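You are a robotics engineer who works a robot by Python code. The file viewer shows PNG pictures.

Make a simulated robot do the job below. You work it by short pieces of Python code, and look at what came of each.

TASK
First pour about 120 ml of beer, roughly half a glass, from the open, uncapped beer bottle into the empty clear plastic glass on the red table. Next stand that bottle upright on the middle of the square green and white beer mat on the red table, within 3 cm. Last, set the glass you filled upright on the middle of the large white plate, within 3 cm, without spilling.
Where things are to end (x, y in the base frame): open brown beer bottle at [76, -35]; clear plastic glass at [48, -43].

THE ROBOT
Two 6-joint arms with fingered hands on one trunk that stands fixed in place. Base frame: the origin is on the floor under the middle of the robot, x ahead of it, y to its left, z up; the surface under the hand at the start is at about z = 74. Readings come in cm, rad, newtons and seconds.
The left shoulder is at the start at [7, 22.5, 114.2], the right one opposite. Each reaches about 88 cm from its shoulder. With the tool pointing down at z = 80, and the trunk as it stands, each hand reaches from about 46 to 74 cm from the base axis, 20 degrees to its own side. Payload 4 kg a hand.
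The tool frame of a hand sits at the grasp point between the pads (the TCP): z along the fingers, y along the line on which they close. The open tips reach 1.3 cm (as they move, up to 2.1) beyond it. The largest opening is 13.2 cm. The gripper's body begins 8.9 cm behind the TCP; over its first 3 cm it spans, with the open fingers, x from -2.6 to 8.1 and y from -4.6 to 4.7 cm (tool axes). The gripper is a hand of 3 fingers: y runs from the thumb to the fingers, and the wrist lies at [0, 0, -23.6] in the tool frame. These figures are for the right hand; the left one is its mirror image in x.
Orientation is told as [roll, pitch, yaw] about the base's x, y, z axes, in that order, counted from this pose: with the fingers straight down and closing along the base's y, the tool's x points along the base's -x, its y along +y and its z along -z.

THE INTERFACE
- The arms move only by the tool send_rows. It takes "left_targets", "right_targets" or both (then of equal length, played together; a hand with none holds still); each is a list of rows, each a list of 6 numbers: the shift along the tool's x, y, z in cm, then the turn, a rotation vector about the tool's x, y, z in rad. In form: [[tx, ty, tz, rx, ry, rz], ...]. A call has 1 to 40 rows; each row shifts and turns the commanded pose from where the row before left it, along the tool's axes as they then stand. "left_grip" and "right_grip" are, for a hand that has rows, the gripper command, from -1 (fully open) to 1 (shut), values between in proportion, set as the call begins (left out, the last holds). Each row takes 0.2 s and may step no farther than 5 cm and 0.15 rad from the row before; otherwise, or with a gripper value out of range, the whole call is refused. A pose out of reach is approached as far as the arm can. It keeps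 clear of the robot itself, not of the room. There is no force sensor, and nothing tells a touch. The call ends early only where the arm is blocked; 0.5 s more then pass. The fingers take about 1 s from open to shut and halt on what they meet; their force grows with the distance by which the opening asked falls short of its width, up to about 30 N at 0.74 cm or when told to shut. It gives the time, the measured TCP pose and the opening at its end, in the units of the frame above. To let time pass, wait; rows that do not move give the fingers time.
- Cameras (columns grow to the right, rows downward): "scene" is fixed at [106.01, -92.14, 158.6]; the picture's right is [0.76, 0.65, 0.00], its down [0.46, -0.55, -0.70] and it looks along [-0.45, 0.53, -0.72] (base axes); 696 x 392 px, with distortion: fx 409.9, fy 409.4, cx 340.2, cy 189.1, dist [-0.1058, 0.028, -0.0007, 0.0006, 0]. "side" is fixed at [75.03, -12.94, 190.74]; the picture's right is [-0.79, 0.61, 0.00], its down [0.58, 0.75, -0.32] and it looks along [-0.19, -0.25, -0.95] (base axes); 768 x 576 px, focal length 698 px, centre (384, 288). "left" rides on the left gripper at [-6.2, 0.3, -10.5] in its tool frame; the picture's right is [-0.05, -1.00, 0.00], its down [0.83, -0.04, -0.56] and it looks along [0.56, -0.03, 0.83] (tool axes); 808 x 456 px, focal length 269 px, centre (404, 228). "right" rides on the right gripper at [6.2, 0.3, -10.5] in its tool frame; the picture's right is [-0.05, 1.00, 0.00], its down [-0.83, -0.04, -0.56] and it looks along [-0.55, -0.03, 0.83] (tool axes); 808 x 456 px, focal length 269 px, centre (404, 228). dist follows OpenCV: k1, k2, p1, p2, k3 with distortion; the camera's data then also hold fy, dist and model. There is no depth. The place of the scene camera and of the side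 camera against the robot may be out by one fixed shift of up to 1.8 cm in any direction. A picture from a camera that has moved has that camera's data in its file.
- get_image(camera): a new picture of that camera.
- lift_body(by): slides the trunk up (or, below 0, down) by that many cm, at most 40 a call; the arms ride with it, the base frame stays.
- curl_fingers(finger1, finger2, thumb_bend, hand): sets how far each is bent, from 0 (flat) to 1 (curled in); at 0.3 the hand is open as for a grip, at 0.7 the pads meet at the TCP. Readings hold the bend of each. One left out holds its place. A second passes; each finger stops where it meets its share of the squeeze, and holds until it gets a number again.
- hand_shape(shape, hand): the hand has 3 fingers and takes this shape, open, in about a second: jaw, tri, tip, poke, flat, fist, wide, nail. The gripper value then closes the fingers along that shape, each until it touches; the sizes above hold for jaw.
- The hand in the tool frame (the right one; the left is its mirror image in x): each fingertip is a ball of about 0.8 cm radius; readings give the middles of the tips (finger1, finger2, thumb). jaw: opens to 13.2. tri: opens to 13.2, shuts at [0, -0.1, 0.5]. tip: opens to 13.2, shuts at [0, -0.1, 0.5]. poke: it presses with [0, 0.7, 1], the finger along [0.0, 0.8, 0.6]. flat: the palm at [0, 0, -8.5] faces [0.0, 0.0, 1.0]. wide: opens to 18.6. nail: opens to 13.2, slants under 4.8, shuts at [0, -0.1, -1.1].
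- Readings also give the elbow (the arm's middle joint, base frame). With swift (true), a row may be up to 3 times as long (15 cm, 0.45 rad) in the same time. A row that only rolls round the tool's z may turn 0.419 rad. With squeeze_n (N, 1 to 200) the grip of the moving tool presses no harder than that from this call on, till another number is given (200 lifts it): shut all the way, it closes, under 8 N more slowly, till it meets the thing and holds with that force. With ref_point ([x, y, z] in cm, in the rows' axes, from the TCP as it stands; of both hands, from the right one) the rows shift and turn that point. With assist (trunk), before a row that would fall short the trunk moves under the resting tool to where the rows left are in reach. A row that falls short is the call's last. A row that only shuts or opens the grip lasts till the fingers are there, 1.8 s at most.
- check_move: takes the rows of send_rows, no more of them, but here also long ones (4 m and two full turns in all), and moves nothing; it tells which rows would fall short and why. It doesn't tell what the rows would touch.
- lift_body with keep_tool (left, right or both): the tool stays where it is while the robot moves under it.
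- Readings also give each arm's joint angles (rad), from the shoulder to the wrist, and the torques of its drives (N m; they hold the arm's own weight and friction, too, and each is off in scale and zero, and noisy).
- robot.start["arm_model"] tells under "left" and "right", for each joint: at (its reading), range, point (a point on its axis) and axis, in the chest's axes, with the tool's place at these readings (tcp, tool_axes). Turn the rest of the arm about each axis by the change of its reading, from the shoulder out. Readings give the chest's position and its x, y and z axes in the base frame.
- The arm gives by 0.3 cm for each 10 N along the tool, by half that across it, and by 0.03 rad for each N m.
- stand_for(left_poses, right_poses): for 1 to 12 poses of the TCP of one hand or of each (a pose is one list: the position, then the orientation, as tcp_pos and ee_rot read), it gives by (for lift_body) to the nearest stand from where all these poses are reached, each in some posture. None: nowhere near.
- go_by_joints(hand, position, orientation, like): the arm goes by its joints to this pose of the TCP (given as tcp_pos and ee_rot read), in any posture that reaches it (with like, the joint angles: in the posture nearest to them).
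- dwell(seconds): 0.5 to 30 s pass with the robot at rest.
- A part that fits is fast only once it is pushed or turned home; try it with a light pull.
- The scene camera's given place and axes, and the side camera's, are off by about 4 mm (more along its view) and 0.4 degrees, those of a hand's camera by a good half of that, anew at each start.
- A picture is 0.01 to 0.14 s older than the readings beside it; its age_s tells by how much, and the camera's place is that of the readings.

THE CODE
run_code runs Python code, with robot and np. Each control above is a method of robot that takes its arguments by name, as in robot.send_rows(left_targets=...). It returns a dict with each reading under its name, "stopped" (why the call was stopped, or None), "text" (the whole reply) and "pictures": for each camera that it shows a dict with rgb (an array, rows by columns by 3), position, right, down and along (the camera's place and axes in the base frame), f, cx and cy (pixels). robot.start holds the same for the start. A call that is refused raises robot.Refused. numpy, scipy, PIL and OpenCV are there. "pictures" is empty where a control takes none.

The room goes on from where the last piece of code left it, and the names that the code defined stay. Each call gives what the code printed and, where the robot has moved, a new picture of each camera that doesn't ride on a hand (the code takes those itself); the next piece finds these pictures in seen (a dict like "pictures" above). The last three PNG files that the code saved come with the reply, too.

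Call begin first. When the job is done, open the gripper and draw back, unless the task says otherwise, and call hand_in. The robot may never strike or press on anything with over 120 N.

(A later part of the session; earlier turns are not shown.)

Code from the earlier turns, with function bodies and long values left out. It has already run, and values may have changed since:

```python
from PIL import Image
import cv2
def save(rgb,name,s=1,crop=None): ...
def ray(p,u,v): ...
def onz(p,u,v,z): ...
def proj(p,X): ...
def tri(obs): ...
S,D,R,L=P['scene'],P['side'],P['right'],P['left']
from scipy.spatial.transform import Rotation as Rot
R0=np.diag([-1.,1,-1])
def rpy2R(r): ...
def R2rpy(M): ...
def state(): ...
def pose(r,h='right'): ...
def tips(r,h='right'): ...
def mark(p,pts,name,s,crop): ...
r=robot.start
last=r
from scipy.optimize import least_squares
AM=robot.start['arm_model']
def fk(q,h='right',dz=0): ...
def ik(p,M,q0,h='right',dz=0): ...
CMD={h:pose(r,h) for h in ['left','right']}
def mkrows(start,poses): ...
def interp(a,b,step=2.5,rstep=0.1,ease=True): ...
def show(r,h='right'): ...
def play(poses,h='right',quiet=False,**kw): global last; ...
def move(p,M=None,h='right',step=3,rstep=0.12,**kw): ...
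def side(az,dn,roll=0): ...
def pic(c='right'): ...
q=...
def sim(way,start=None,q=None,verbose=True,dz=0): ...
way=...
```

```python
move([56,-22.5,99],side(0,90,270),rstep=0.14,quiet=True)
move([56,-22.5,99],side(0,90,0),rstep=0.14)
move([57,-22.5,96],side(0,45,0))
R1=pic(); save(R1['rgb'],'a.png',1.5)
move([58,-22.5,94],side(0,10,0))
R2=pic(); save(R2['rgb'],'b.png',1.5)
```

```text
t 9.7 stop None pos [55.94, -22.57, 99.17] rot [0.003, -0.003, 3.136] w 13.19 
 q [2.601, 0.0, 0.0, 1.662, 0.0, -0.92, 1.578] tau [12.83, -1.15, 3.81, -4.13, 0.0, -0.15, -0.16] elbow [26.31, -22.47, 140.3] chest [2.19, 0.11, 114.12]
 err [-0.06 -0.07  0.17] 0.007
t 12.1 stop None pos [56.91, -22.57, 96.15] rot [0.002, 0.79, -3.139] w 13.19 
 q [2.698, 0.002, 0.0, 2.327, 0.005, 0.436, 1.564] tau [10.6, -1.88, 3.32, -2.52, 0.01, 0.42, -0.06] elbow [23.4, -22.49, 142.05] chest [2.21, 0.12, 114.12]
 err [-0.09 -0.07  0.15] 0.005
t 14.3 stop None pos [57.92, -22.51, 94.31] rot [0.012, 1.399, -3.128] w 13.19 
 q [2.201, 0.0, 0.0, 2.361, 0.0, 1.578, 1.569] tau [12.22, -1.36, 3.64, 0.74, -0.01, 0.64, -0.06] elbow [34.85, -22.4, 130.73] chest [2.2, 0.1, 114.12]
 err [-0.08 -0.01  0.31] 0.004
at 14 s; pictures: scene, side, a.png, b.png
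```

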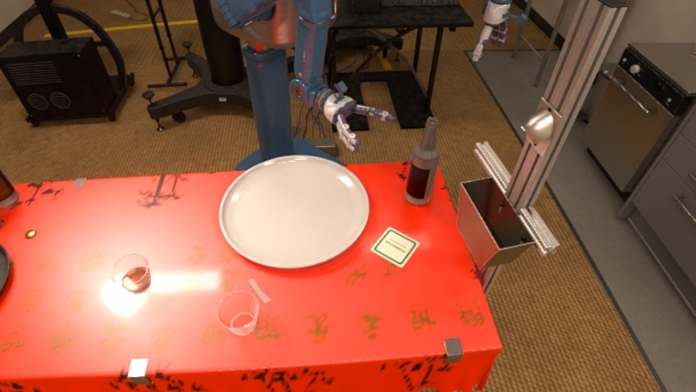

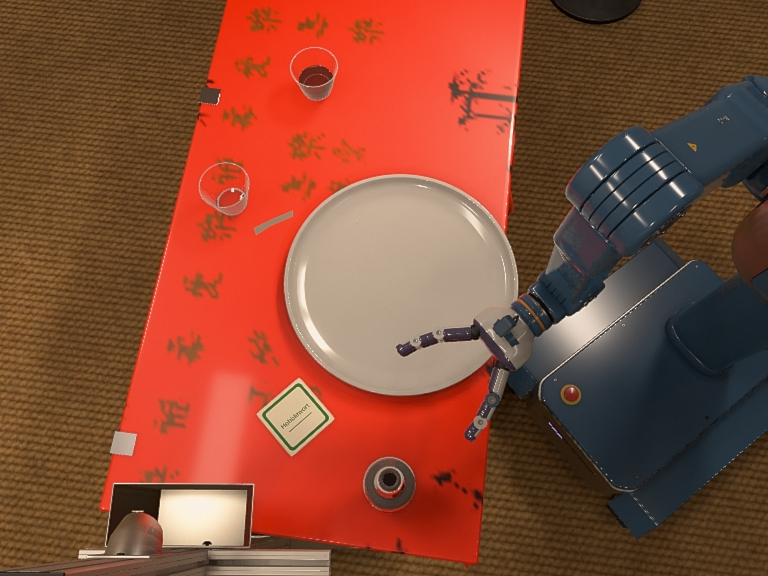

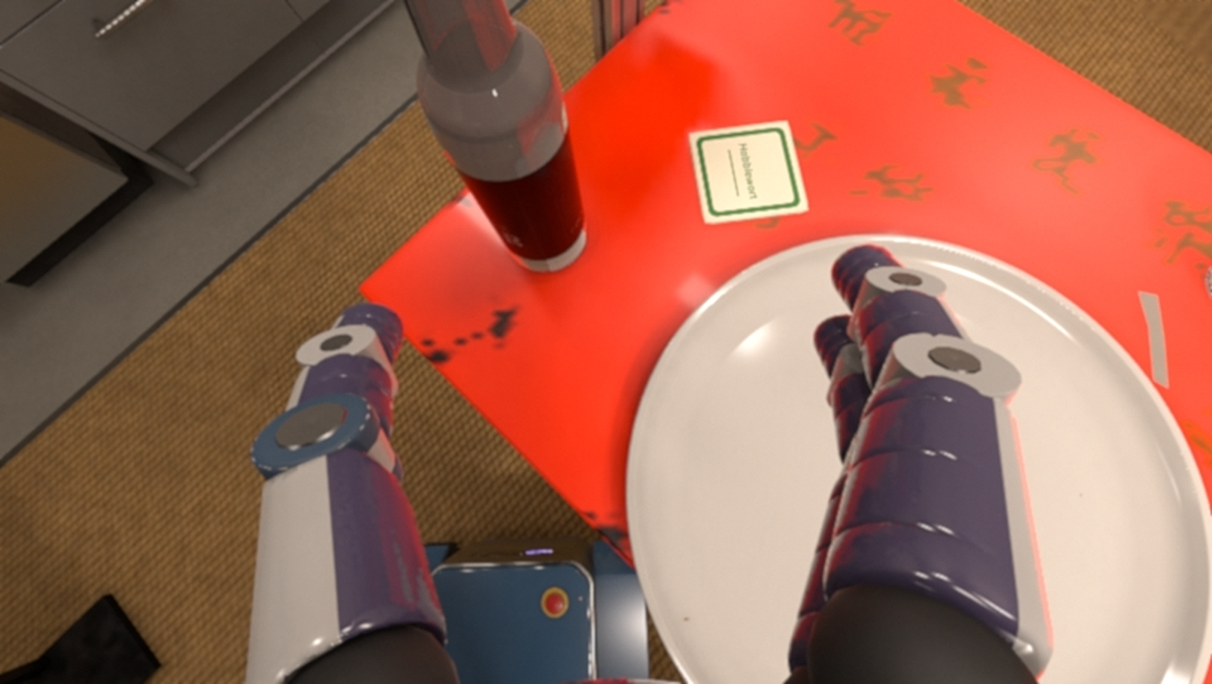

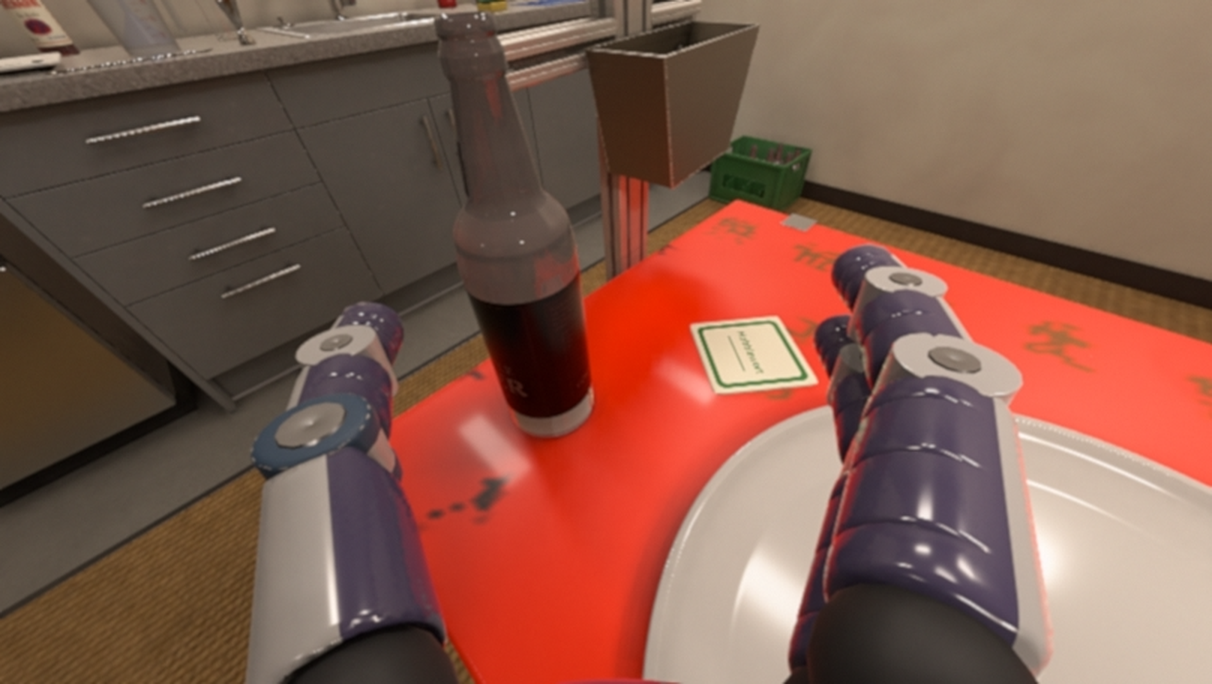

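```python
S0=seen['scene']; D0=seen['side']
sim([('a',[57,-45,96],side(-30,10)),('b',[53,-64,90],side(-50,10)),('c',[66,-62,90],side(-55,15))])
move([57,-45,96],side(-30,10),quiet=True)
move([53,-64,90],side(-50,10))
G1=pic(); save(G1['rgb'],'a.png',1.5)
move([66,-62,92],side(-60,15))
G2=pic(); save(G2['rgb'],'b.png',1.5)
```

```text
a [ 2.39  0.86  0.    2.26 -0.03  1.44  0.99] maxstep 0.08 err 0.0 [ 26.1  -46.87 126.91  36.84 -33.36 100.1 ]
b [ 2.33  1.25  0.    1.9  -0.1   1.31  0.86] maxstep 0.07 err 0.0 [ 18.8  -53.09 118.57  38.04 -46.17  94.1 ]
c [2.02 0.57 0.   1.47 0.57 1.   1.11] maxstep 0.17 err 0.0 [ 35.15 -39.93 122.39  52.9  -43.3   96.12]
t 19.6 stop None pos [52.77, -64.15, 89.94] rot [-0.03, 1.403, 2.23] w 13.19 
 q [2.309, 1.232, 0.0, 1.89, -0.094, 1.319, 0.894] tau [7.8, -10.45, 3.44, 0.03, -0.46, 0.62, -0.02] elbow [17.12, -52.64, 119.01] chest [2.17, 0.08, 114.12]
 err [-0.23 -0.15 -0.06] 0.013
t 22.0 stop None pos [65.92, -62.22, 92.12] rot [-0.025, 1.307, 2.071] w 13.19 
 q [2.049, 0.534, 0.0, 1.449, 0.721, 1.014, 1.044] tau [15.46, -4.47, 3.77, -3.48, -0.41, 0.56, -0.06] elbow [32.54, -38.68, 124.5] chest [2.2, 0.09, 114.12]
 err [-0.08 -0.22  0.12] 0.007
at 22 s; pictures: scene, side, a.png, b.png
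```

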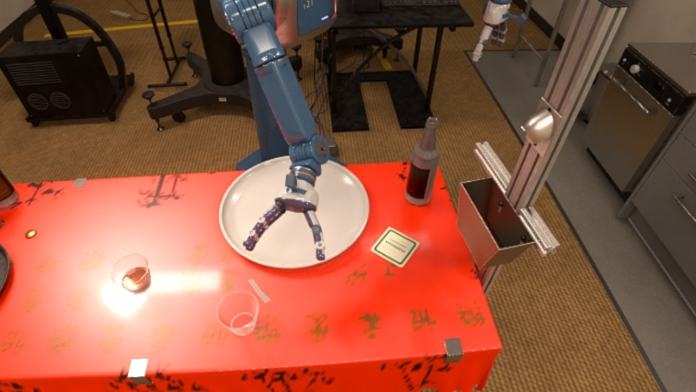

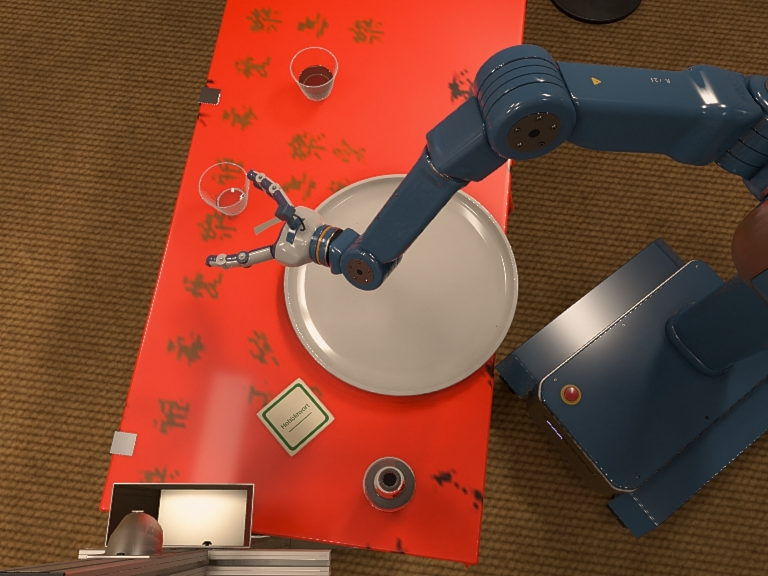

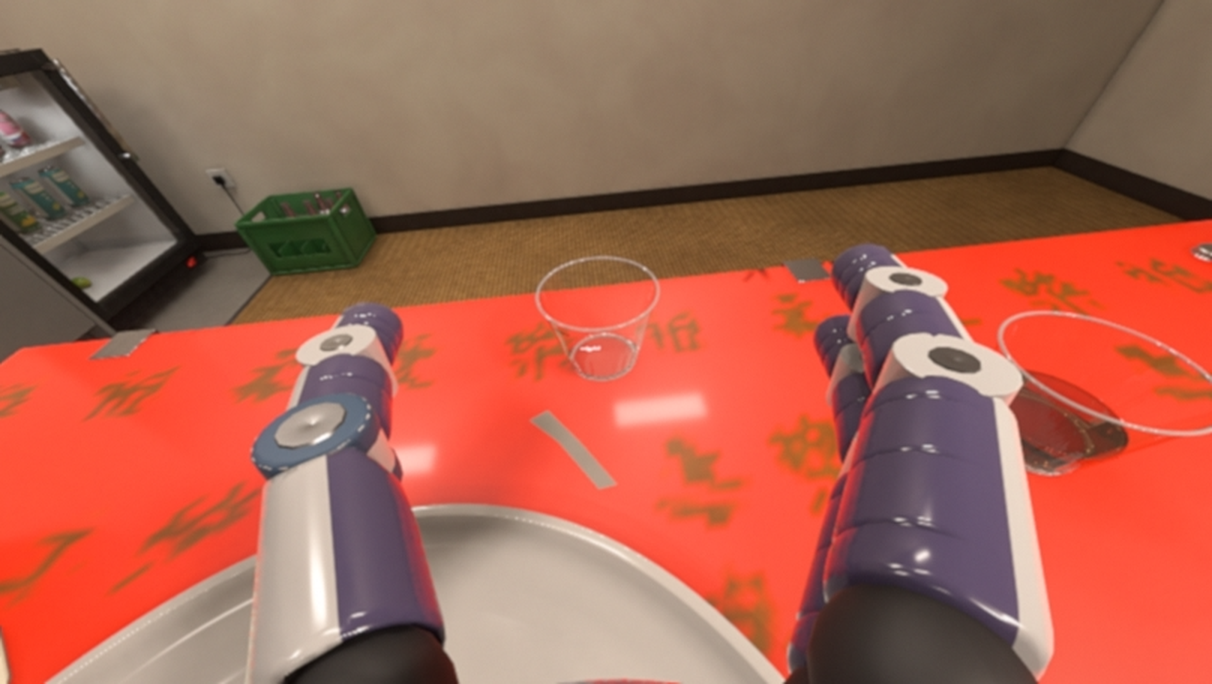

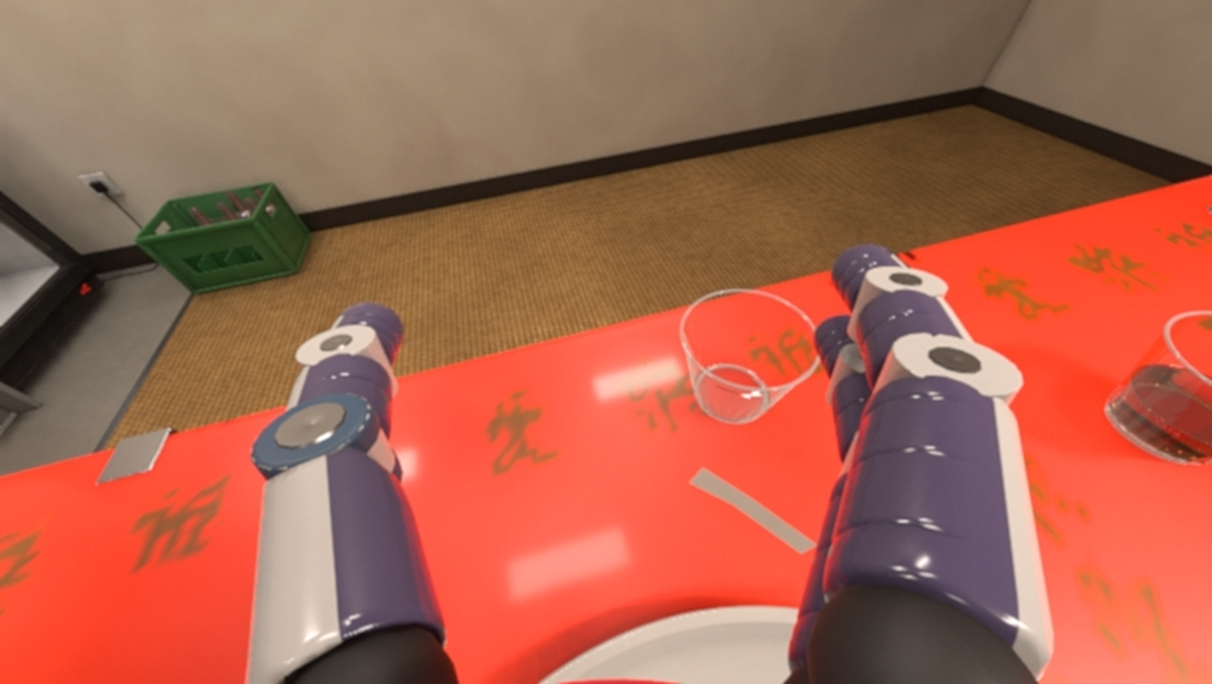

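```python
sim([('a',[57,-68,85],side(-48,12)),('b',[48,-62,98],side(-85,10))])
move([57,-68,85],side(-48,12))
G3=pic(); save(G3['rgb'],'a.png',5,(300,90,500,260))
move([55,-65,95],side(-55,10),quiet=True)
move([48,-62,98],side(-85,10))
G4=pic(); save(G4['rgb'],'b.png',1.8)
save(G1['rgb'],'c.png',8,(340,160,460,265))
```

```text
a [2.   0.95 0.   1.59 0.   1.12 1.24] maxstep 0.11 err 0.0 [ 27.6  -48.76 118.52  41.53 -50.82  89.91]
b [2.35 0.73 0.   1.91 0.88 1.6  1.06] maxstep 0.1 err 0.0 [ 28.69 -43.91 128.4   45.97 -38.81 102.1 ]
t 24.5 stop None pos [56.72, -68.22, 85.18] rot [-0.015, 1.362, 2.285] w 13.19 
 q [1.998, 0.956, 0.0, 1.583, 0.0, 1.117, 1.236] tau [11.47, -6.99, 3.78, -1.67, -0.22, 0.64, -0.05] elbow [25.15, -48.98, 119.34] chest [2.19, 0.09, 114.12]
 err [-0.28 -0.22  0.18] 0.005
t 28.3 stop None pos [47.86, -61.91, 98.16] rot [-0.013, 1.398, 1.645] w 13.2 
 q [2.354, 0.728, 0.0, 1.915, 0.881, 1.604, 1.063] tau [10.97, -8.38, 3.72, -2.49, -0.34, 0.53, -0.11] elbow [26.17, -44.25, 129.05] chest [2.2, 0.08, 114.12]
 err [-0.14  0.09  0.16] 0.003
at 28 s; pictures: scene, side, a.png, b.png, c.png
```

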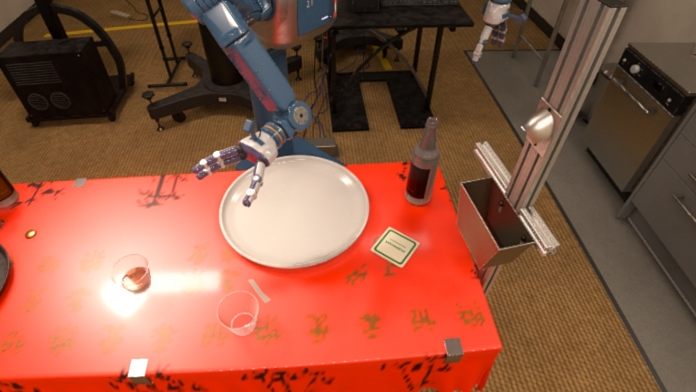

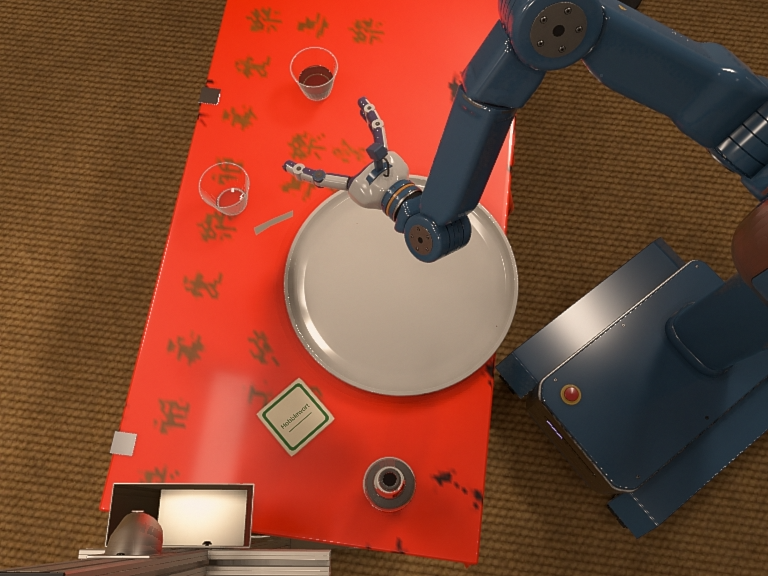

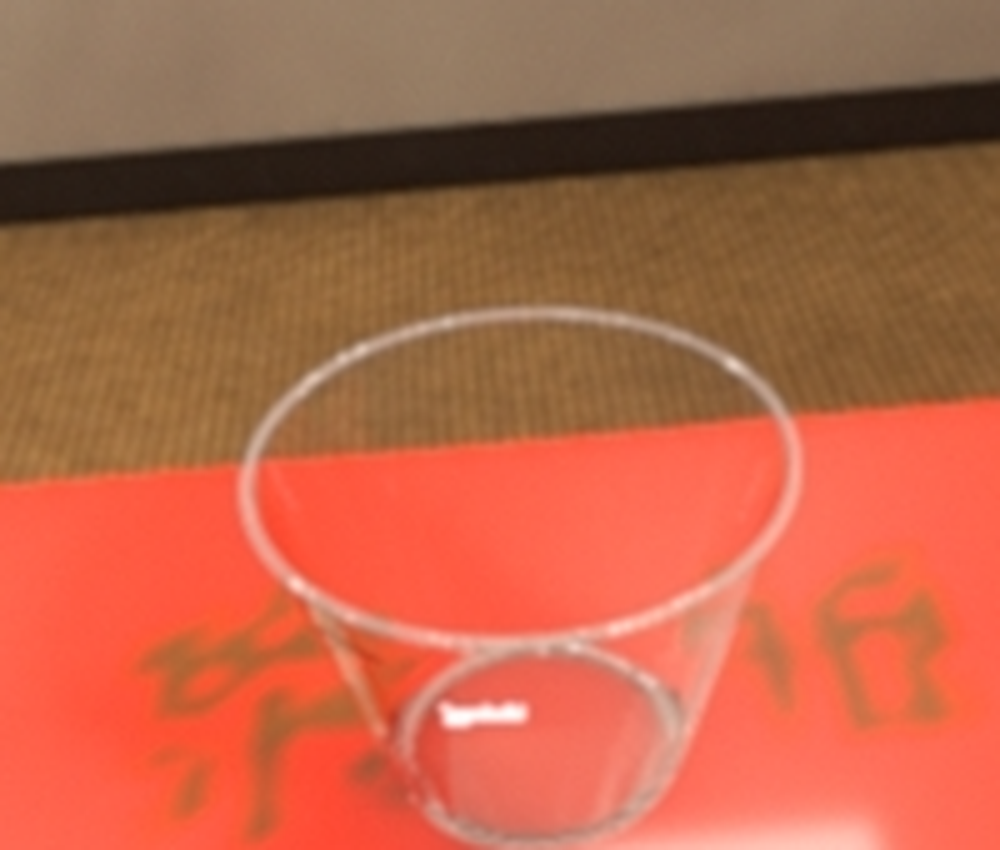

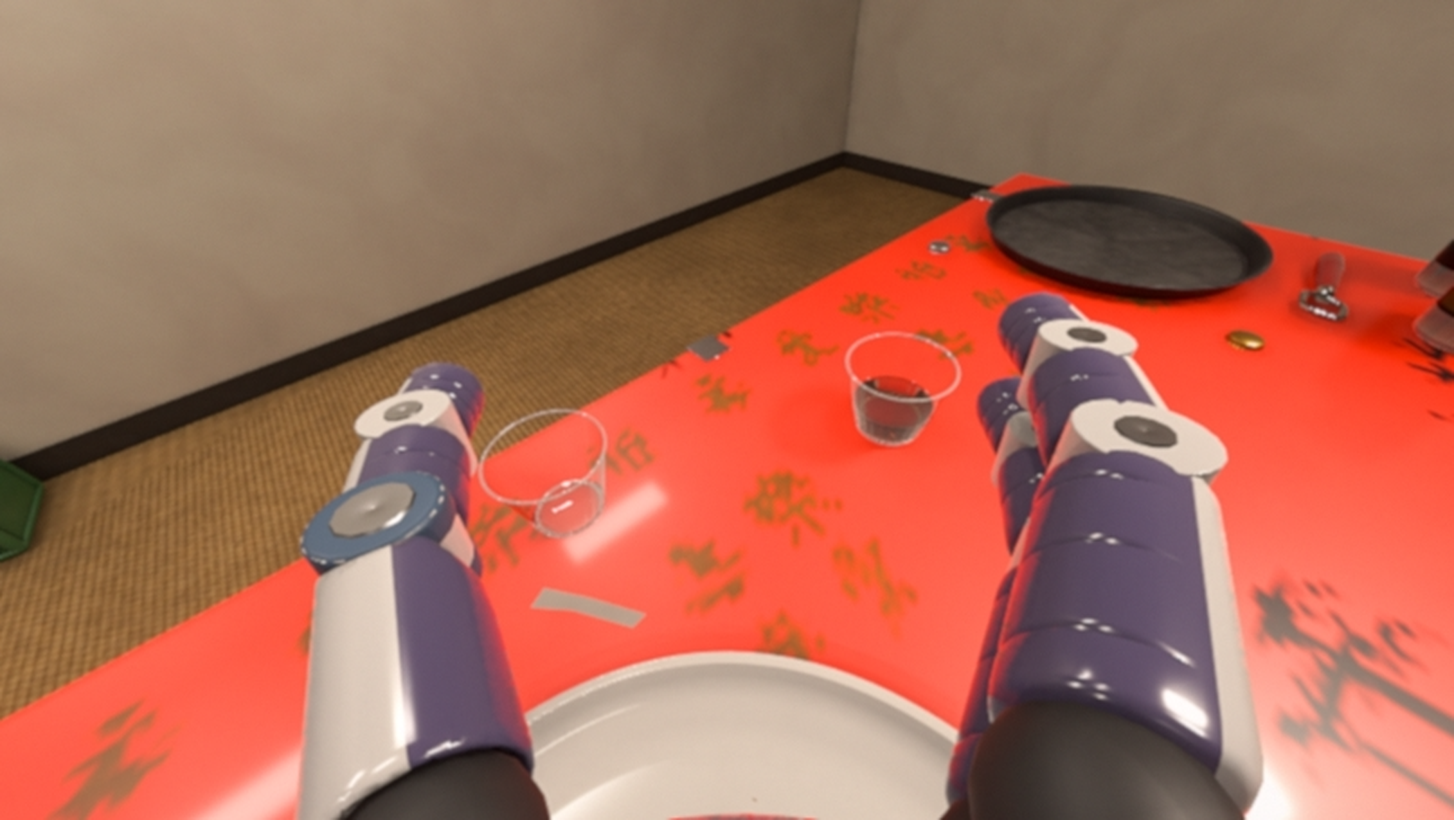

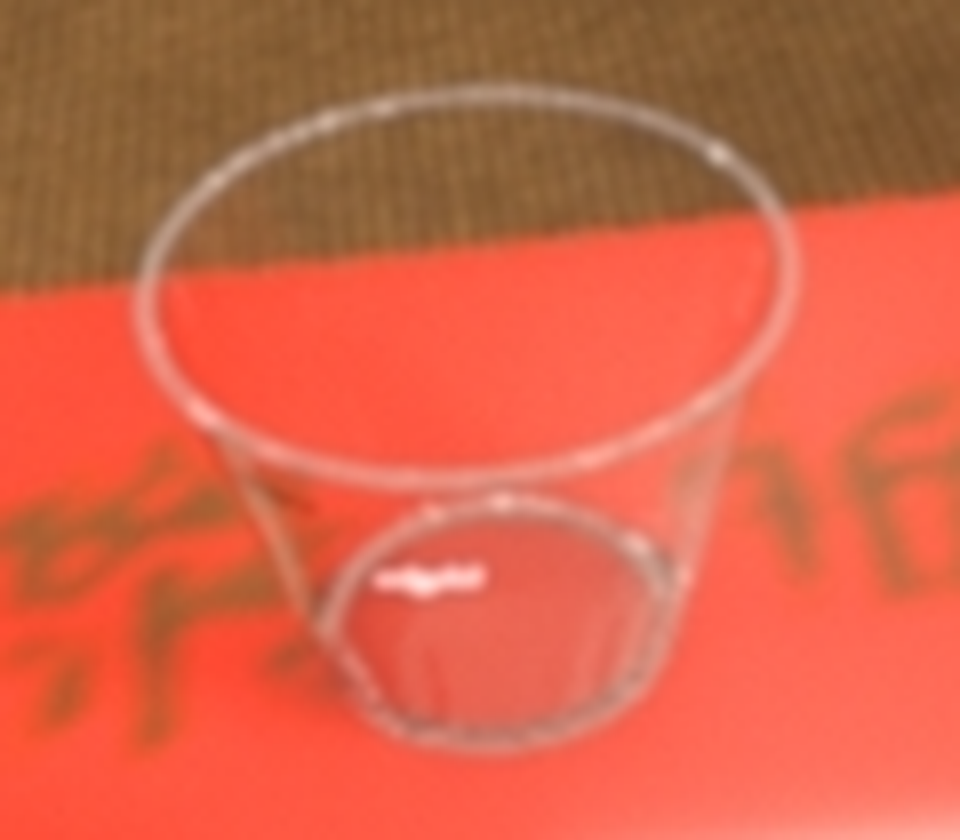

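```python
def cv(pts,s,o=(0,0)): return np.array(pts,float)/s+np.array(o)
views=dict(R=R,R1=R1,R2=R2,G1=G1,G2=G2,G3=G3,G4=G4,S=S,D=D)
rim=dict(G1=cv([(145,305),(215,180),(330,122),(500,93),(717,152),(790,260),(735,388),(590,460),(430,480),(280,458),(200,410)],8,(340,160)),
 G3=cv([(247,490),(355,352),(445,322),(540,312),(733,364),(796,460),(745,565),(615,632),(500,642),(380,630),(293,583)],5,(300,90)),
 G2=cv([(683,330),(705,298),(740,290),(790,305),(800,380),(760,390),(710,375)],1.5),
 G4=cv([(481,472),(510,428),(565,410),(605,440),(585,482),(530,503)],1.8),
 D=cv([(147,780),(185,695),(280,662),(370,705),(397,780),(350,862),(260,889),(175,850)],5,(170,30)),
 S=cv([(478,686),(495,650),(530,640),(569,672),(555,706),(515,722)],2.2))
bot=dict(G1=cv([(328,630),(435,515),(503,502),(638,543),(672,600),(640,685),(500,742),(400,725)],8,(340,160)),
 G3=cv([(400,745),(470,660),(545,648),(650,682),(682,730),(640,812),(530,842),(440,818)],5,(300,90)),
 G2=cv([(695,390),(725,366),(768,398),(738,421)],1.5),G4=cv([(536,515),(575,482),(604,497),(565,534)],1.8))
flat=dict(G1=(0,cv([(530,419),(548,410),(617,484),(598,489)],1.5)),G2=(0,cv([(690,482),(702,467),(815,545),(801,554)],1.5)),G4=(0,cv([(531,606),(544,589),(646,613),(633,628)],1.8)),
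 R1=(4,cv([(689,132),(787,121),(808,211),(705,223)],1.5)),R2=(4,cv([(691,323),(777,316),(818,384),(716,393)],1.5)),R=(4,cv([(530,356),(433,366),(391,273),(502,260)],1.5)))
flat=[(k,)+v for k,v in flat.items()]+[('D',0,cv([(432,1025),(421,992),(615,902),(615,934)],5,(170,30))),('S',0,cv([(595,659),(584,666),(546,619),(556,613)],2.2)),
 ('D',4,cv([(206,386),(66,217),(236,70),(378,235)],4,(240,360))),('S',4,cv([(349,767),(261,889),(104,797),(198,684)],5,(350,90)))]
def adj(p,e,local):
    p=dict(p); B=np.stack([p['right'],p['down'],p['along']],1)
    p['position']=p['position']+(B@e[:3] if local else e[:3]); B=B@Rot.from_rotvec(e[3:]).as_matrix()
    p['right'],p['down'],p['along']=B.T; return p
def cams(x):
    return {k:(adj(p,np.r_[x[6:9]+x[18:21],x[9:12]],False) if k=='S' else adj(p,np.r_[x[12:15]+x[18:21],x[15:18]],False) if k=='D' else adj(p,x[:6],True)) for k,p in views.items()}
def circ(c,rad,n=360):
    a=np.linspace(0,2*np.pi,n); return np.stack([c[0]+rad*np.cos(a),c[1]+rad*np.sin(a),c[2]+0*a],1)
def cres(p,pts,c,rad):
    out=[]
    for u,v in pts:
        X=onz(p,u,v,c[2]); d=X[:2]-c[:2]; n=np.linalg.norm(d); Y=np.r_[c[:2]+d/n*rad,c[2]]
        t=proj(p,Y+0.01*np.array([-d[1],d[0],0])/n)[0]-proj(p,Y)[0]; t/=np.linalg.norm(t); e=np.array([u,v])-proj(p,Y)[0]
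        out.append(e[0]*t[1]-e[1]*t[0])
    return out
def res(x):
    C=cams(x); o=[]
    gx,gy,zr,rr,zb,rb,zt=x[21:28]; F=x[28:].reshape(8,2)
    for k,v in rim.items(): o+=cres(C[k],v,np.array([gx,gy,zr]),rr)
    for k,v in bot.items(): o+=cres(C[k],v,np.array([gx,gy,zb]),rb)
    for k,i,v in flat: o+=list((proj(C[k],np.c_[F[i:i+4],np.full(4,zt+(0.15 if i else 0))])-v).ravel())
    o=list(np.array(o)/0.6)
    return np.r_[o,x[:3]/0.2,x[3:6]/0.004,x[6:9]/0.4,x[9:12]/0.006,x[12:15]/0.4,x[15:18]/0.006,x[18:21]/1.5]
F0=np.array([onz(G1,*uv,74)[:2] for uv in flat[0][2]]+[onz(R1,*uv,74)[:2] for uv in flat[3][2]])
x0=np.r_[np.zeros(21),63,-75,81,4.5,74,2.6,74,F0.ravel()]
sol=least_squares(res,x0,x_scale='jac',loss='soft_l1'); X=sol.x
np.set_printoptions(precision=3,suppress=True)
print(X[:21],'\nglass',X[21:28],'\n',X[28:].reshape(8,2),'mat',X[28:].reshape(8,2)[4:].mean(0),np.std(res(X)))
print(np.sqrt(np.diag(np.linalg.inv(sol.jac.T@sol.jac)))[21:28])
def fix(p,k):
    return adj(p,np.r_[X[6:9]+X[18:21],X[9:12]],False) if k=='S' else adj(p,np.r_[X[12:15]+X[18:21],X[15:18]],False) if k=='D' else adj(p,X[:6],True)
C=cams(X)
print('mouth',tri([(C['S'],350+410/5,90+150/5),(C['D'],240+599/4,360+477/4),(C['R2'],465/1.5,17/1.5)]))
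save(R2['rgb'],'a.png',4,(260,0,430,310))
```

```text
[ 0.086 -0.186  0.172 -0.001 -0.004  0.001  0.06   0.043  0.032  0.003
  0.    -0.004 -0.08  -0.058  0.016  0.002 -0.    -0.002 -0.27  -0.217
  0.756] 
glass [ 62.944 -74.828  80.798   4.357  74.092   2.677  73.968] 
 [[ 63.181 -66.726]
 [ 62.764 -68.062]
 [ 55.096 -66.644]
 [ 55.757 -65.66 ]
 [ 80.672 -30.44 ]
 [ 81.321 -39.622]
 [ 71.998 -40.315]
 [ 71.345 -31.147]] mat [ 76.334 -35.381] 0.787099010784421
[0.05  0.068 0.074 0.02  0.088 0.022 0.094]
mouth (array([ 70.916, -16.824, 100.772]), [0.18, 0.14, 0.12])
at 28 s; pictures: a.png
```

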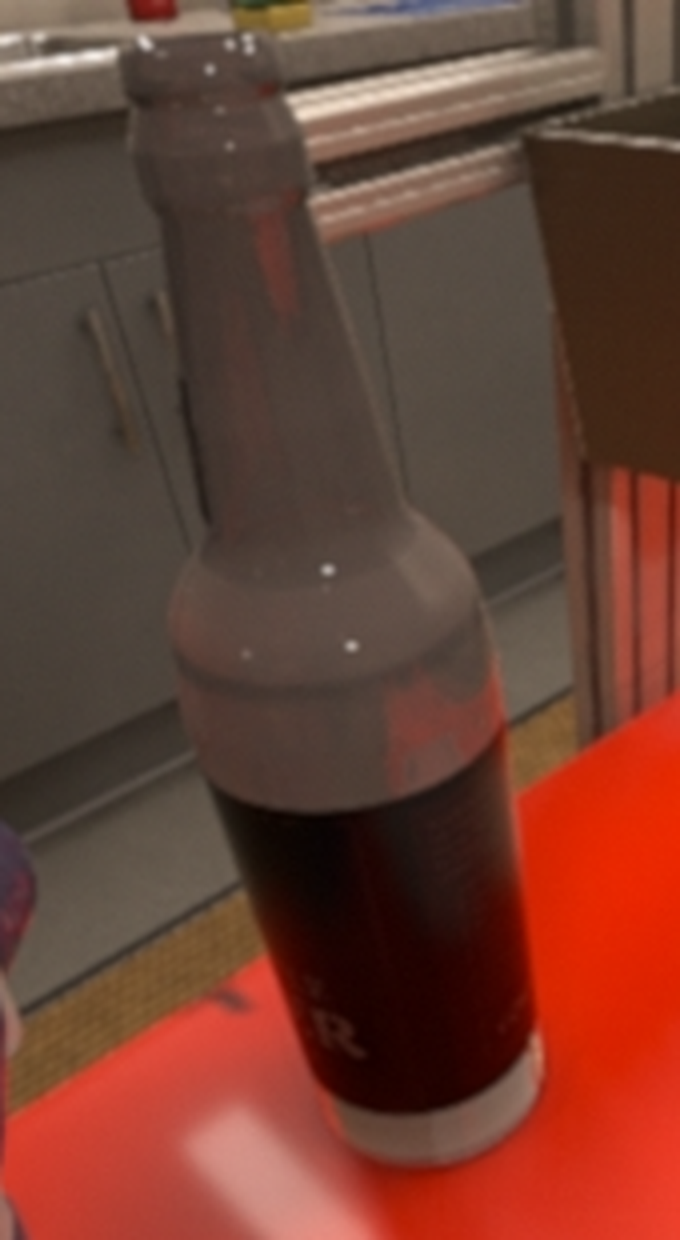

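```python
GL=np.array([62.94,-74.83]); B0=np.array([70.92,-16.85]); MAT=np.array([76.33,-35.38]); ZT=74.0
def axd(p,u,v,c):
    o,d=ray(p,u,v); t=((c-o[:2])@d[:2])/(d[:2]@d[:2]); Y=o+t*d
    return round(Y[2]-ZT,2), round(float((d[0]*(c[1]-o[1])-d[1]*(c[0]-o[0]))/np.linalg.norm(d[:2])),2)
for uv in cv([(122,55),(128,100),(130,150),(160,215),(180,370),(207,535),(172,600),(178,680),(205,780),(320,1090),(280,50),(285,95),(305,140),(308,205),(408,500),(470,570),(497,650),(505,730),(545,1060)],4,(260,0)): print(axd(C['R2'],*uv,B0),end=' ')
print()
for uv in cv([(642,255),(660,345),(780,280),(735,220)],1.5): print(axd(C['R'],*uv,B0),end=' ')
print()
# plate rim
pl=dict(D=cv([(284,285),(400,174),(519,288),(400,396),(318,207),(485,208),(318,366),(484,364)],1),S=cv([(483,465),(650,341),(812,450),(640,590)],2.2),R1=cv([(626,490),(665,352),(760,262),(860,235),(1080,290),(1190,440),(650,630)],1.5),R2=cv([(645,670),(680,530),(760,435),(1100,438)],1.5))
s=least_squares(lambda y:np.concatenate([cres(C[k],v,y[:3],y[3]) for k,v in pl.items()]),[48,-43,76,19]); print('plate',s.x,np.std(s.fun)); PL=s.x
# inner volume that stays vs tilt
prof=np.array([(0.6,3.3),(15.5,3.3),(17,2.9),(18.5,1.75),(24,1.0),(26.8,0.85)])
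zz=np.arange(0.6,26.8,0.05); rr=np.interp(zz,*prof.T)
def vol(th):
    th=np.radians(th); lv=26.8*np.cos(th)-0.85*np.sin(th)
    u=np.clip((lv-zz*np.cos(th))/np.sin(th)/rr,-1,1); A=rr**2*(np.pi/2+np.arcsin(u)+u*np.sqrt(1-u*u))
    return A.sum()*0.05,(A*zz).sum()/A.sum()
print(np.pi*(rr**2).sum()*.05,[(t,np.round(vol(t),1).tolist()) for t in [30,40,50,55,60,65,70,72,74,76,78,80,82,84,86,88,90,92,95]])
```

```text
(np.float64(26.65), -1.18) (np.float64(26.09), -1.27) (np.float64(25.44), -1.45) (np.float64(24.49), -1.26) (np.float64(22.07), -1.66) (np.float64(18.97), -2.05) (np.float64(17.84), -3.12) (np.float64(16.07), -3.55) (np.float64(13.44), -3.73) (np.float64(1.37), -3.63) (np.float64(26.53), 1.29) (np.float64(25.95), 1.23) (np.float64(25.32), 1.42) (np.float64(24.39), 1.26) (np.float64(19.01), 2.16) (np.float64(17.37), 3.27) (np.float64(15.36), 3.65) (np.float64(13.13), 3.62) (np.float64(0.07), 3.65) 
(np.float64(0.18), 3.26) (np.float64(12.77), 3.21) (np.float64(12.01), -3.71) (np.float64(2.98), -3.95) 
plate [ 47.975 -43.443  76.599  20.47 ] 1.9534984203361276
622.9201601137801 [(30, [621.8, 9.9]), (40, [621.2, 9.9]), (50, [620.4, 9.9]), (55, [619.9, 9.8]), (60, [619.1, 9.8]), (65, [617.9, 9.8]), (70, [615.4, 9.7]), (72, [610.9, 9.7]), (74, [601.7, 9.6]), (76, [587.1, 9.4]), (78, [565.2, 9.2]), (80, [531.8, 9.0]), (82, [480.2, 8.8]), (84, [415.1, 8.8]), (86, [344.2, 8.9]), (88, [271.3, 9.0]), (90, [199.5, 9.3]), (92, [131.9, 9.8]), (95, [48.2, 11.9])]
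at 28 s; pictures: none, as the robot has not moved
```

```python
MOUTH=np.array([15.3,0,-1.5])
def pourpose(th,az,spin,lip):
    M=side(az,0,th)@Rot.from_rotvec([-np.radians(spin),0,0]).as_matrix()
    b=M[:,0]; u=np.array([np.sin(np.radians(az)),-np.cos(np.radians(az)),0]); t=np.radians(th)
    dn=u*np.cos(t)-np.array([0,0,1])*np.sin(t)
    mouth=np.array(lip)-dn*1.0
    return mouth-M@MOUTH,M
for dz in [0,-10]:
  for az in [-15,-25,-35]:
    for spin in [0,12,24]:
        q=np.array([1.94,.74,0,1.38,-.2,1.08,1.43]); out=[]
        for th,z in [(0,106),(30,101),(60,92),(80,84.5),(95,84)]:
            p,M=pourpose(th,az,spin,[*GL,z]); q,e=ik(p,M,q,dz=dz); out.append((th,round(float(q[6]),2),round(float(e),1)))
        print(dz,az,spin,out,q.round(2),fk(q,dz=dz)[2][5].round(1))
```

```text
0 -15 0 [(0, 2.08, 0.0), (30, 2.37, 0.0), (60, 2.81, 0.0), (80, 3.0, 3.1), (95, 3.0, 6.0)] [ 1.99  0.91  0.    1.54 -0.54  1.08  3.  ] [ 43.5 -51.1  90.9]
0 -15 12 [(0, 1.77, 0.0), (30, 2.11, 0.0), (60, 2.64, 0.0), (80, 3.0, 1.1), (95, 3.0, 4.1)] [ 2.08  0.94  0.    1.52 -0.56  0.82  3.  ] [ 44.6 -52.3  93.7]
0 -15 24 [(0, 1.53, 0.0), (30, 1.86, 0.0), (60, 2.42, 0.0), (80, 2.97, 0.0), (95, 3.0, 2.7)] [ 2.16  0.95  0.    1.48 -0.56  0.53  3.  ] [ 46.3 -53.6  96.8]
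0 -25 0 [(0, 1.83, 0.0), (30, 2.22, 0.0), (60, 2.72, 0.0), (80, 3.0, 1.6), (95, 3.0, 5.5)] [ 1.87  0.71  0.    1.39 -0.19  1.08  3.  ] [ 48.6 -49.   90.3]
0 -25 12 [(0, 1.57, 0.0), (30, 1.99, 0.0), (60, 2.55, 0.0), (80, 2.99, 0.0), (95, 3.0, 3.4)] [ 1.96  0.75  0.    1.4  -0.22  0.83  3.  ] [ 49.2 -50.3  93.3]
0 -25 24 [(0, 1.39, 0.0), (30, 1.76, 0.0), (60, 2.32, 0.0), (80, 2.85, 0.0), (95, 3.0, 1.8)] [ 2.03  0.77  0.    1.35 -0.23  0.54  3.  ] [ 50.6 -51.9  96.4]
0 -35 0 [(0, 1.62, 0.0), (30, 2.09, 0.0), (60, 2.6, 0.0), (80, 2.96, 0.0), (95, 3.0, 3.6)] [1.67 0.52 0.   1.07 0.2  0.98 3.  ] [ 54.9 -47.7  88.1]
0 -35 12 [(0, 1.42, 0.0), (30, 1.87, 0.0), (60, 2.42, 0.0), (80, 2.86, 0.0), (95, 3.0, 1.9)] [1.81 0.6  0.   1.17 0.11 0.77 3.  ] [ 54.2 -49.2  92. ]
0 -35 24 [(0, 1.25, 0.0), (30, 1.61, 0.0), (60, 2.14, 0.0), (80, 2.67, 0.0), (95, 3.0, 0.2)] [1.88 0.65 0.   1.15 0.06 0.5  3.  ] [ 54.7 -51.3  95.4]
-10 -15 0 [(0, 1.93, 0.0), (30, 2.14, 0.0), (60, 2.59, 0.0), (80, 2.96, 0.0), (95, 3.0, 1.7)] [ 2.25  1.04  0.    1.55 -0.69  0.91  3.  ] [ 44.7 -53.4  87.5]
-10 -15 12 [(0, 1.46, 0.0), (30, 1.75, 0.0), (60, 2.32, 0.0), (80, 2.8, 0.0), (95, 3.0, 0.1)] [ 2.35  1.07  0.    1.52 -0.71  0.6   3.  ] [ 45.8 -54.9  91. ]
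-10 -15 24 [(0, 1.2, 0.0), (30, 1.47, 0.0), (60, 1.98, 0.0), (80, 2.54, 0.0), (95, 2.84, 0.0)] [ 2.45  1.07  0.    1.49 -0.55  0.27  2.84] [ 47.1 -55.7  95.3]
-10 -25 0 [(0, 1.54, 0.0), (30, 1.96, 0.0), (60, 2.5, 0.0), (80, 2.9, 0.0), (95, 3.0, 1.2)] [ 2.11  0.83  0.    1.46 -0.34  0.99  3.  ] [ 48.9 -51.1  87.2]
-10 -25 12 [(0, 1.24, 0.0), (30, 1.69, 0.0), (60, 2.28, 0.0), (80, 2.74, 0.0), (95, 2.95, 0.0)] [ 2.22  0.87  0.    1.45 -0.33  0.69  2.95] [ 49.6 -52.3  90.9]
-10 -25 24 [(0, 1.1, 0.0), (30, 1.47, 0.0), (60, 1.99, 0.0), (80, 2.49, 0.0), (95, 2.74, 0.0)] [ 2.32  0.88  0.    1.43 -0.14  0.39  2.74] [ 50.7 -53.3  95.3]
-10 -35 0 [(0, 1.28, 0.0), (30, 1.85, 0.0), (60, 2.43, 0.0), (80, 2.82, 0.0), (95, 3.0, 0.2)] [ 1.97  0.66  0.    1.29 -0.02  0.98  3.  ] [ 53.5 -49.6  86.5]
-10 -35 12 [(0, 1.12, 0.0), (30, 1.63, 0.0), (60, 2.21, 0.0), (80, 2.66, 0.0), (95, 2.88, 0.0)] [2.1  0.71 0.   1.33 0.03 0.71 2.88] [ 53.7 -50.3  90.9]
-10 -35 24 [(0, 1.03, 0.0), (30, 1.4, 0.0), (60, 1.89, 0.0), (80, 2.37, 0.0), (95, 2.63, 0.0)] [2.19 0.73 0.   1.3  0.25 0.43 2.63] [ 54.6 -51.5  95.3]
at 28 s; pictures: none, as the robot has not moved
```

```python
sim([('a',[57,-50,100],side(-45,10)),('b',[60,-30,104],side(-10,0))])
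move([57,-50,100],side(-45,10),quiet=True)
move([61,-32,106],side(-10,0))
last=robot.lift_body(by=-12); show(last); print(last['left_tcp_pos'])
DZ=last['chest position'][2]-114.12
CMD={h:(CMD[h][0]+np.array([0,0,DZ]),CMD[h][1]) for h in CMD}
play([CMD['right']]*6,right_grip=-0.1); print(last['right_fingertips'],last['right_bend'])
Dp=fix(pic('side'),'D'); p,M=pose(last)
a=np.array(Image.fromarray(Dp['rgb']).resize((768*7,576*7),Image.BICUBIC))
for zc in [0,-2]:
    t=np.linspace(0,2*np.pi,60); pts=p+(np.stack([1.2+0*t,3.65*np.cos(t),zc+3.65*np.sin(t)],1))@M.T
    cv2.polylines(a,[(proj(Dp,pts)*7).astype(np.int32)],True,(0,255,0) if zc==0 else (0,0,255),1)
c=(proj(Dp,p+M@np.array([0,0,-5]))[0]*7).astype(int); Image.fromarray(a[c[1]-500:c[1]+500,c[0]-600:c[0]+600]).save('a.png')
save(pic()['rgb'],'b.png',1.5)
```

```text
a [2.485 0.747 0.    2.191 0.316 1.442 0.994] maxstep 0.07 err 0.0 [ 26.322 -44.413 130.488  40.54  -33.542 104.104]
b [ 2.433  0.302  0.     2.378 -0.029  1.549  1.347] maxstep 0.05 err 0.0 [ 31.896 -32.099 134.897  36.723 -25.897 103.999]
t 33.4 stop None pos [60.83, -31.85, 106.02] rot [1.783, 1.568, -1.538] w 13.2 
 q [2.517, 0.445, 0.0, 2.361, -0.093, 1.45, 1.225] tau [10.45, -4.84, 3.97, -1.03, -0.4, 0.73, -0.14] elbow [26.58, -36.47, 135.97] chest [2.19, 0.09, 114.12]
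 err [-0.17  0.15  0.02] 0.006
t 35.4 stop None pos [60.72, -31.84, 94.18] rot [2.093, 1.569, -1.228] w 13.2 
 q [2.517, 0.449, 0.0, 2.356, -0.099, 1.445, 1.225] tau [10.75, -5.74, 3.31, -1.26, -0.39, 0.78, 0.03] elbow [26.58, -36.33, 123.92] chest [1.94, 0.11, 102.25]
[65.95, 22.48, 90.63]
t 38.4 stop None pos [60.72, -31.8, 94.05] rot [1.858, 1.569, -1.463] w 7.25 
 q [2.515, 0.449, 0.0, 2.354, -0.099, 1.445, 1.225] tau [11.07, -5.21, 3.56, -0.5, -0.36, 0.72, -0.1] elbow [26.58, -36.66, 124.15] chest [1.98, 0.11, 102.24]
 err [-0.28  0.2  -0.08] 0.005
[[1.2, 4.36, 0.46], [-1.18, 4.45, 0.53], [0.06, -4.64, 0.38]] [0.48, 0.48, 0.48]
at 38 s; pictures: scene, side, a.png, b.png
```

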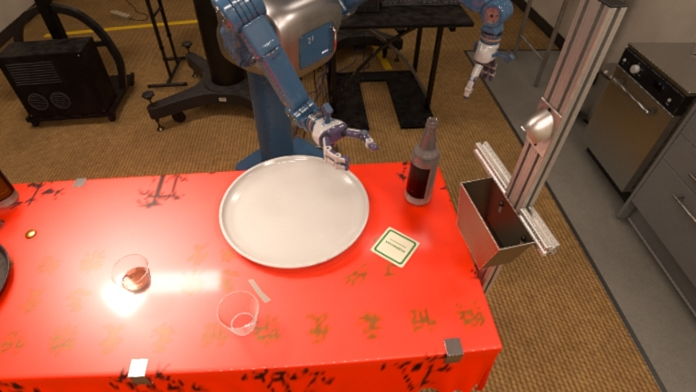

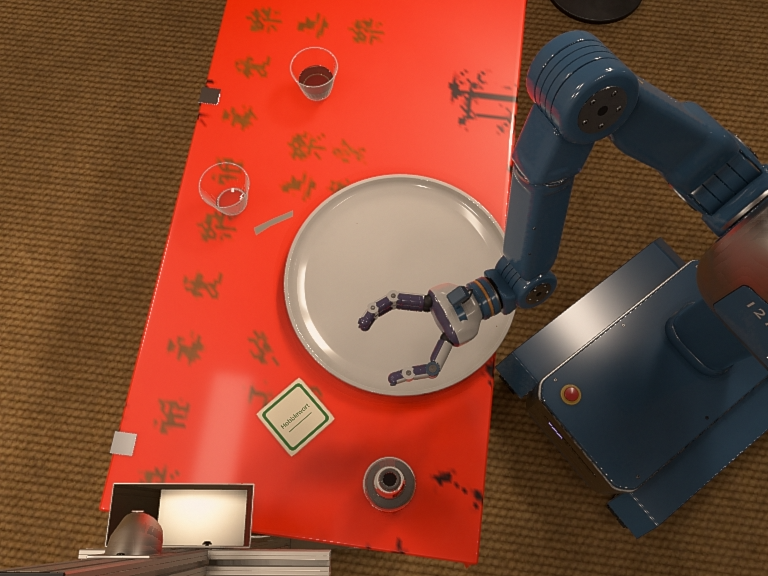

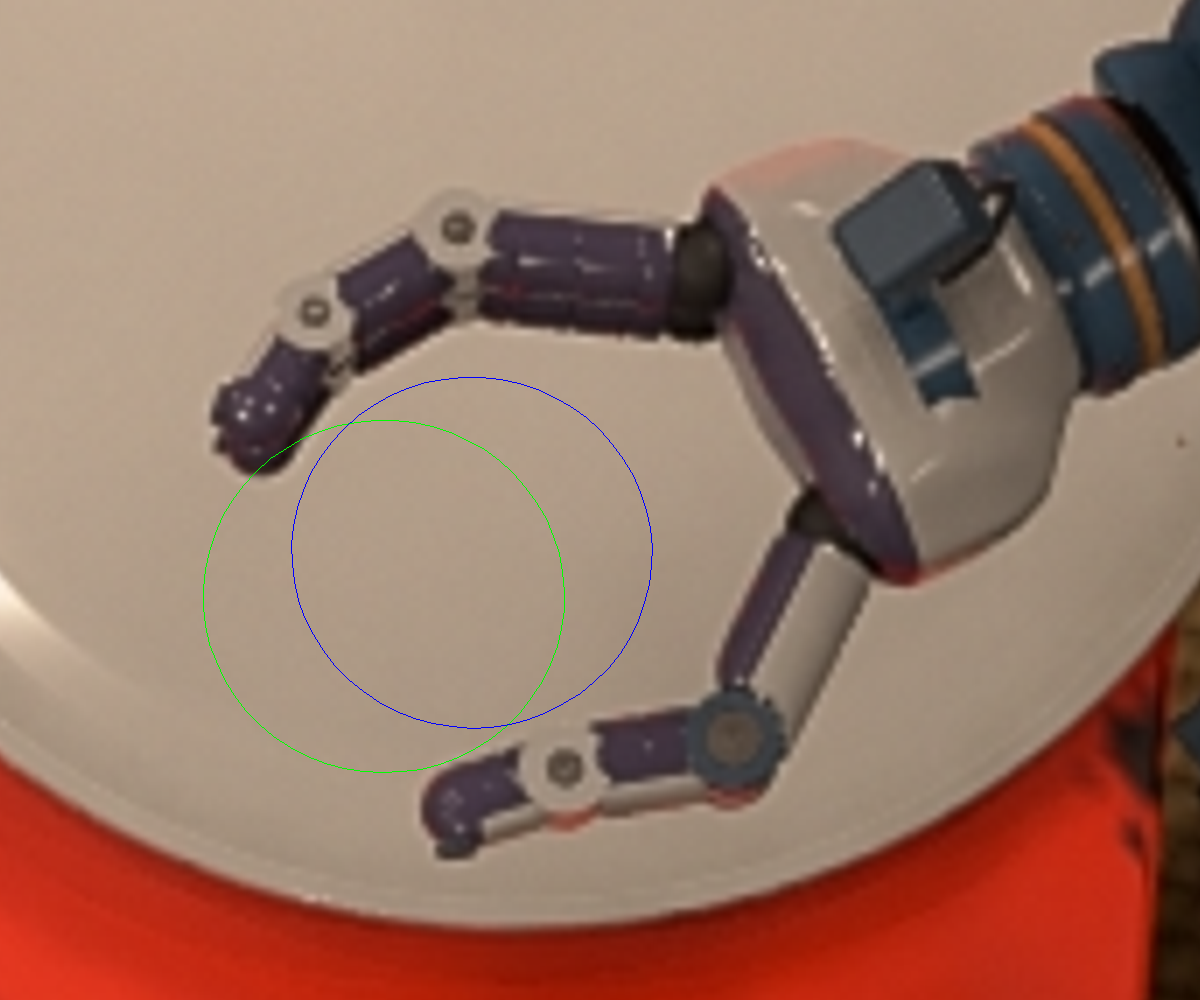

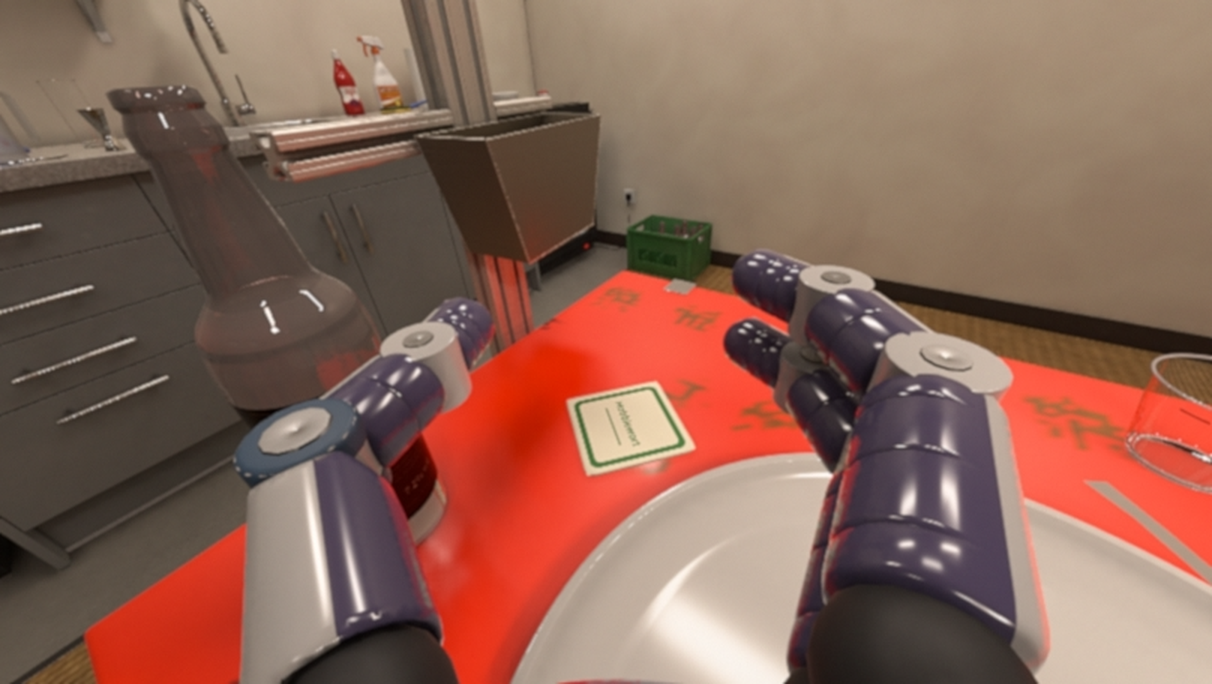

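```python
MG=side(5,0); ZG=84.5
def tcp_for(c,M,zb,z): return np.r_[c-zb*M[:2,2],z]
pre=tcp_for(B0,MG,8,ZG); gr=tcp_for(B0,MG,-4.3,ZG); print(pre,gr)
sim([('pre',pre,MG),('g',gr,MG)],dz=-12)
play([CMD['right']]*5,right_grip=-1,quiet=True)
move(pre,MG)
H=fix(pic(),'R'); a=np.array(Image.fromarray(H['rgb']).resize((808*2,456*2),Image.BICUBIC))
for z,rad in [(74,3.65),(87,3.65),(93,2.1)]:
    cv2.polylines(a,[(proj(H,circ([*B0,z],rad,60))*2).astype(np.int32)],True,(0,255,0),1)
Image.fromarray(a).save('a.png')
```

```text
[ 62.95  -17.547  84.5  ] [ 75.204 -16.475  84.5  ]
pre [ 2.149 -0.175  0.     2.179  0.061  1.619  1.667] maxstep 0.09 err 0.0 [ 37.698 -16.877 116.218  39.405 -19.608  84.499]
g [ 2.062 -0.132  0.     1.732  0.032  1.26   1.621] maxstep 0.07 err 0.0 [ 39.033 -18.255 113.773  51.658 -18.536  84.499]
t 43.2 stop None pos [62.66, -17.55, 84.58] rot [1.918, 1.564, -1.135] w 13.17 
 q [2.142, -0.176, 0.0, 2.175, 0.063, 1.625, 1.662] tau [14.13, -1.18, 3.8, -0.35, 0.14, 0.67, 0.01] elbow [35.57, -16.85, 116.8] chest [1.98, 0.12, 102.24]
 err [-0.29  -0.003  0.08 ] 0.007
at 43 s; pictures: scene, side, a.png
```

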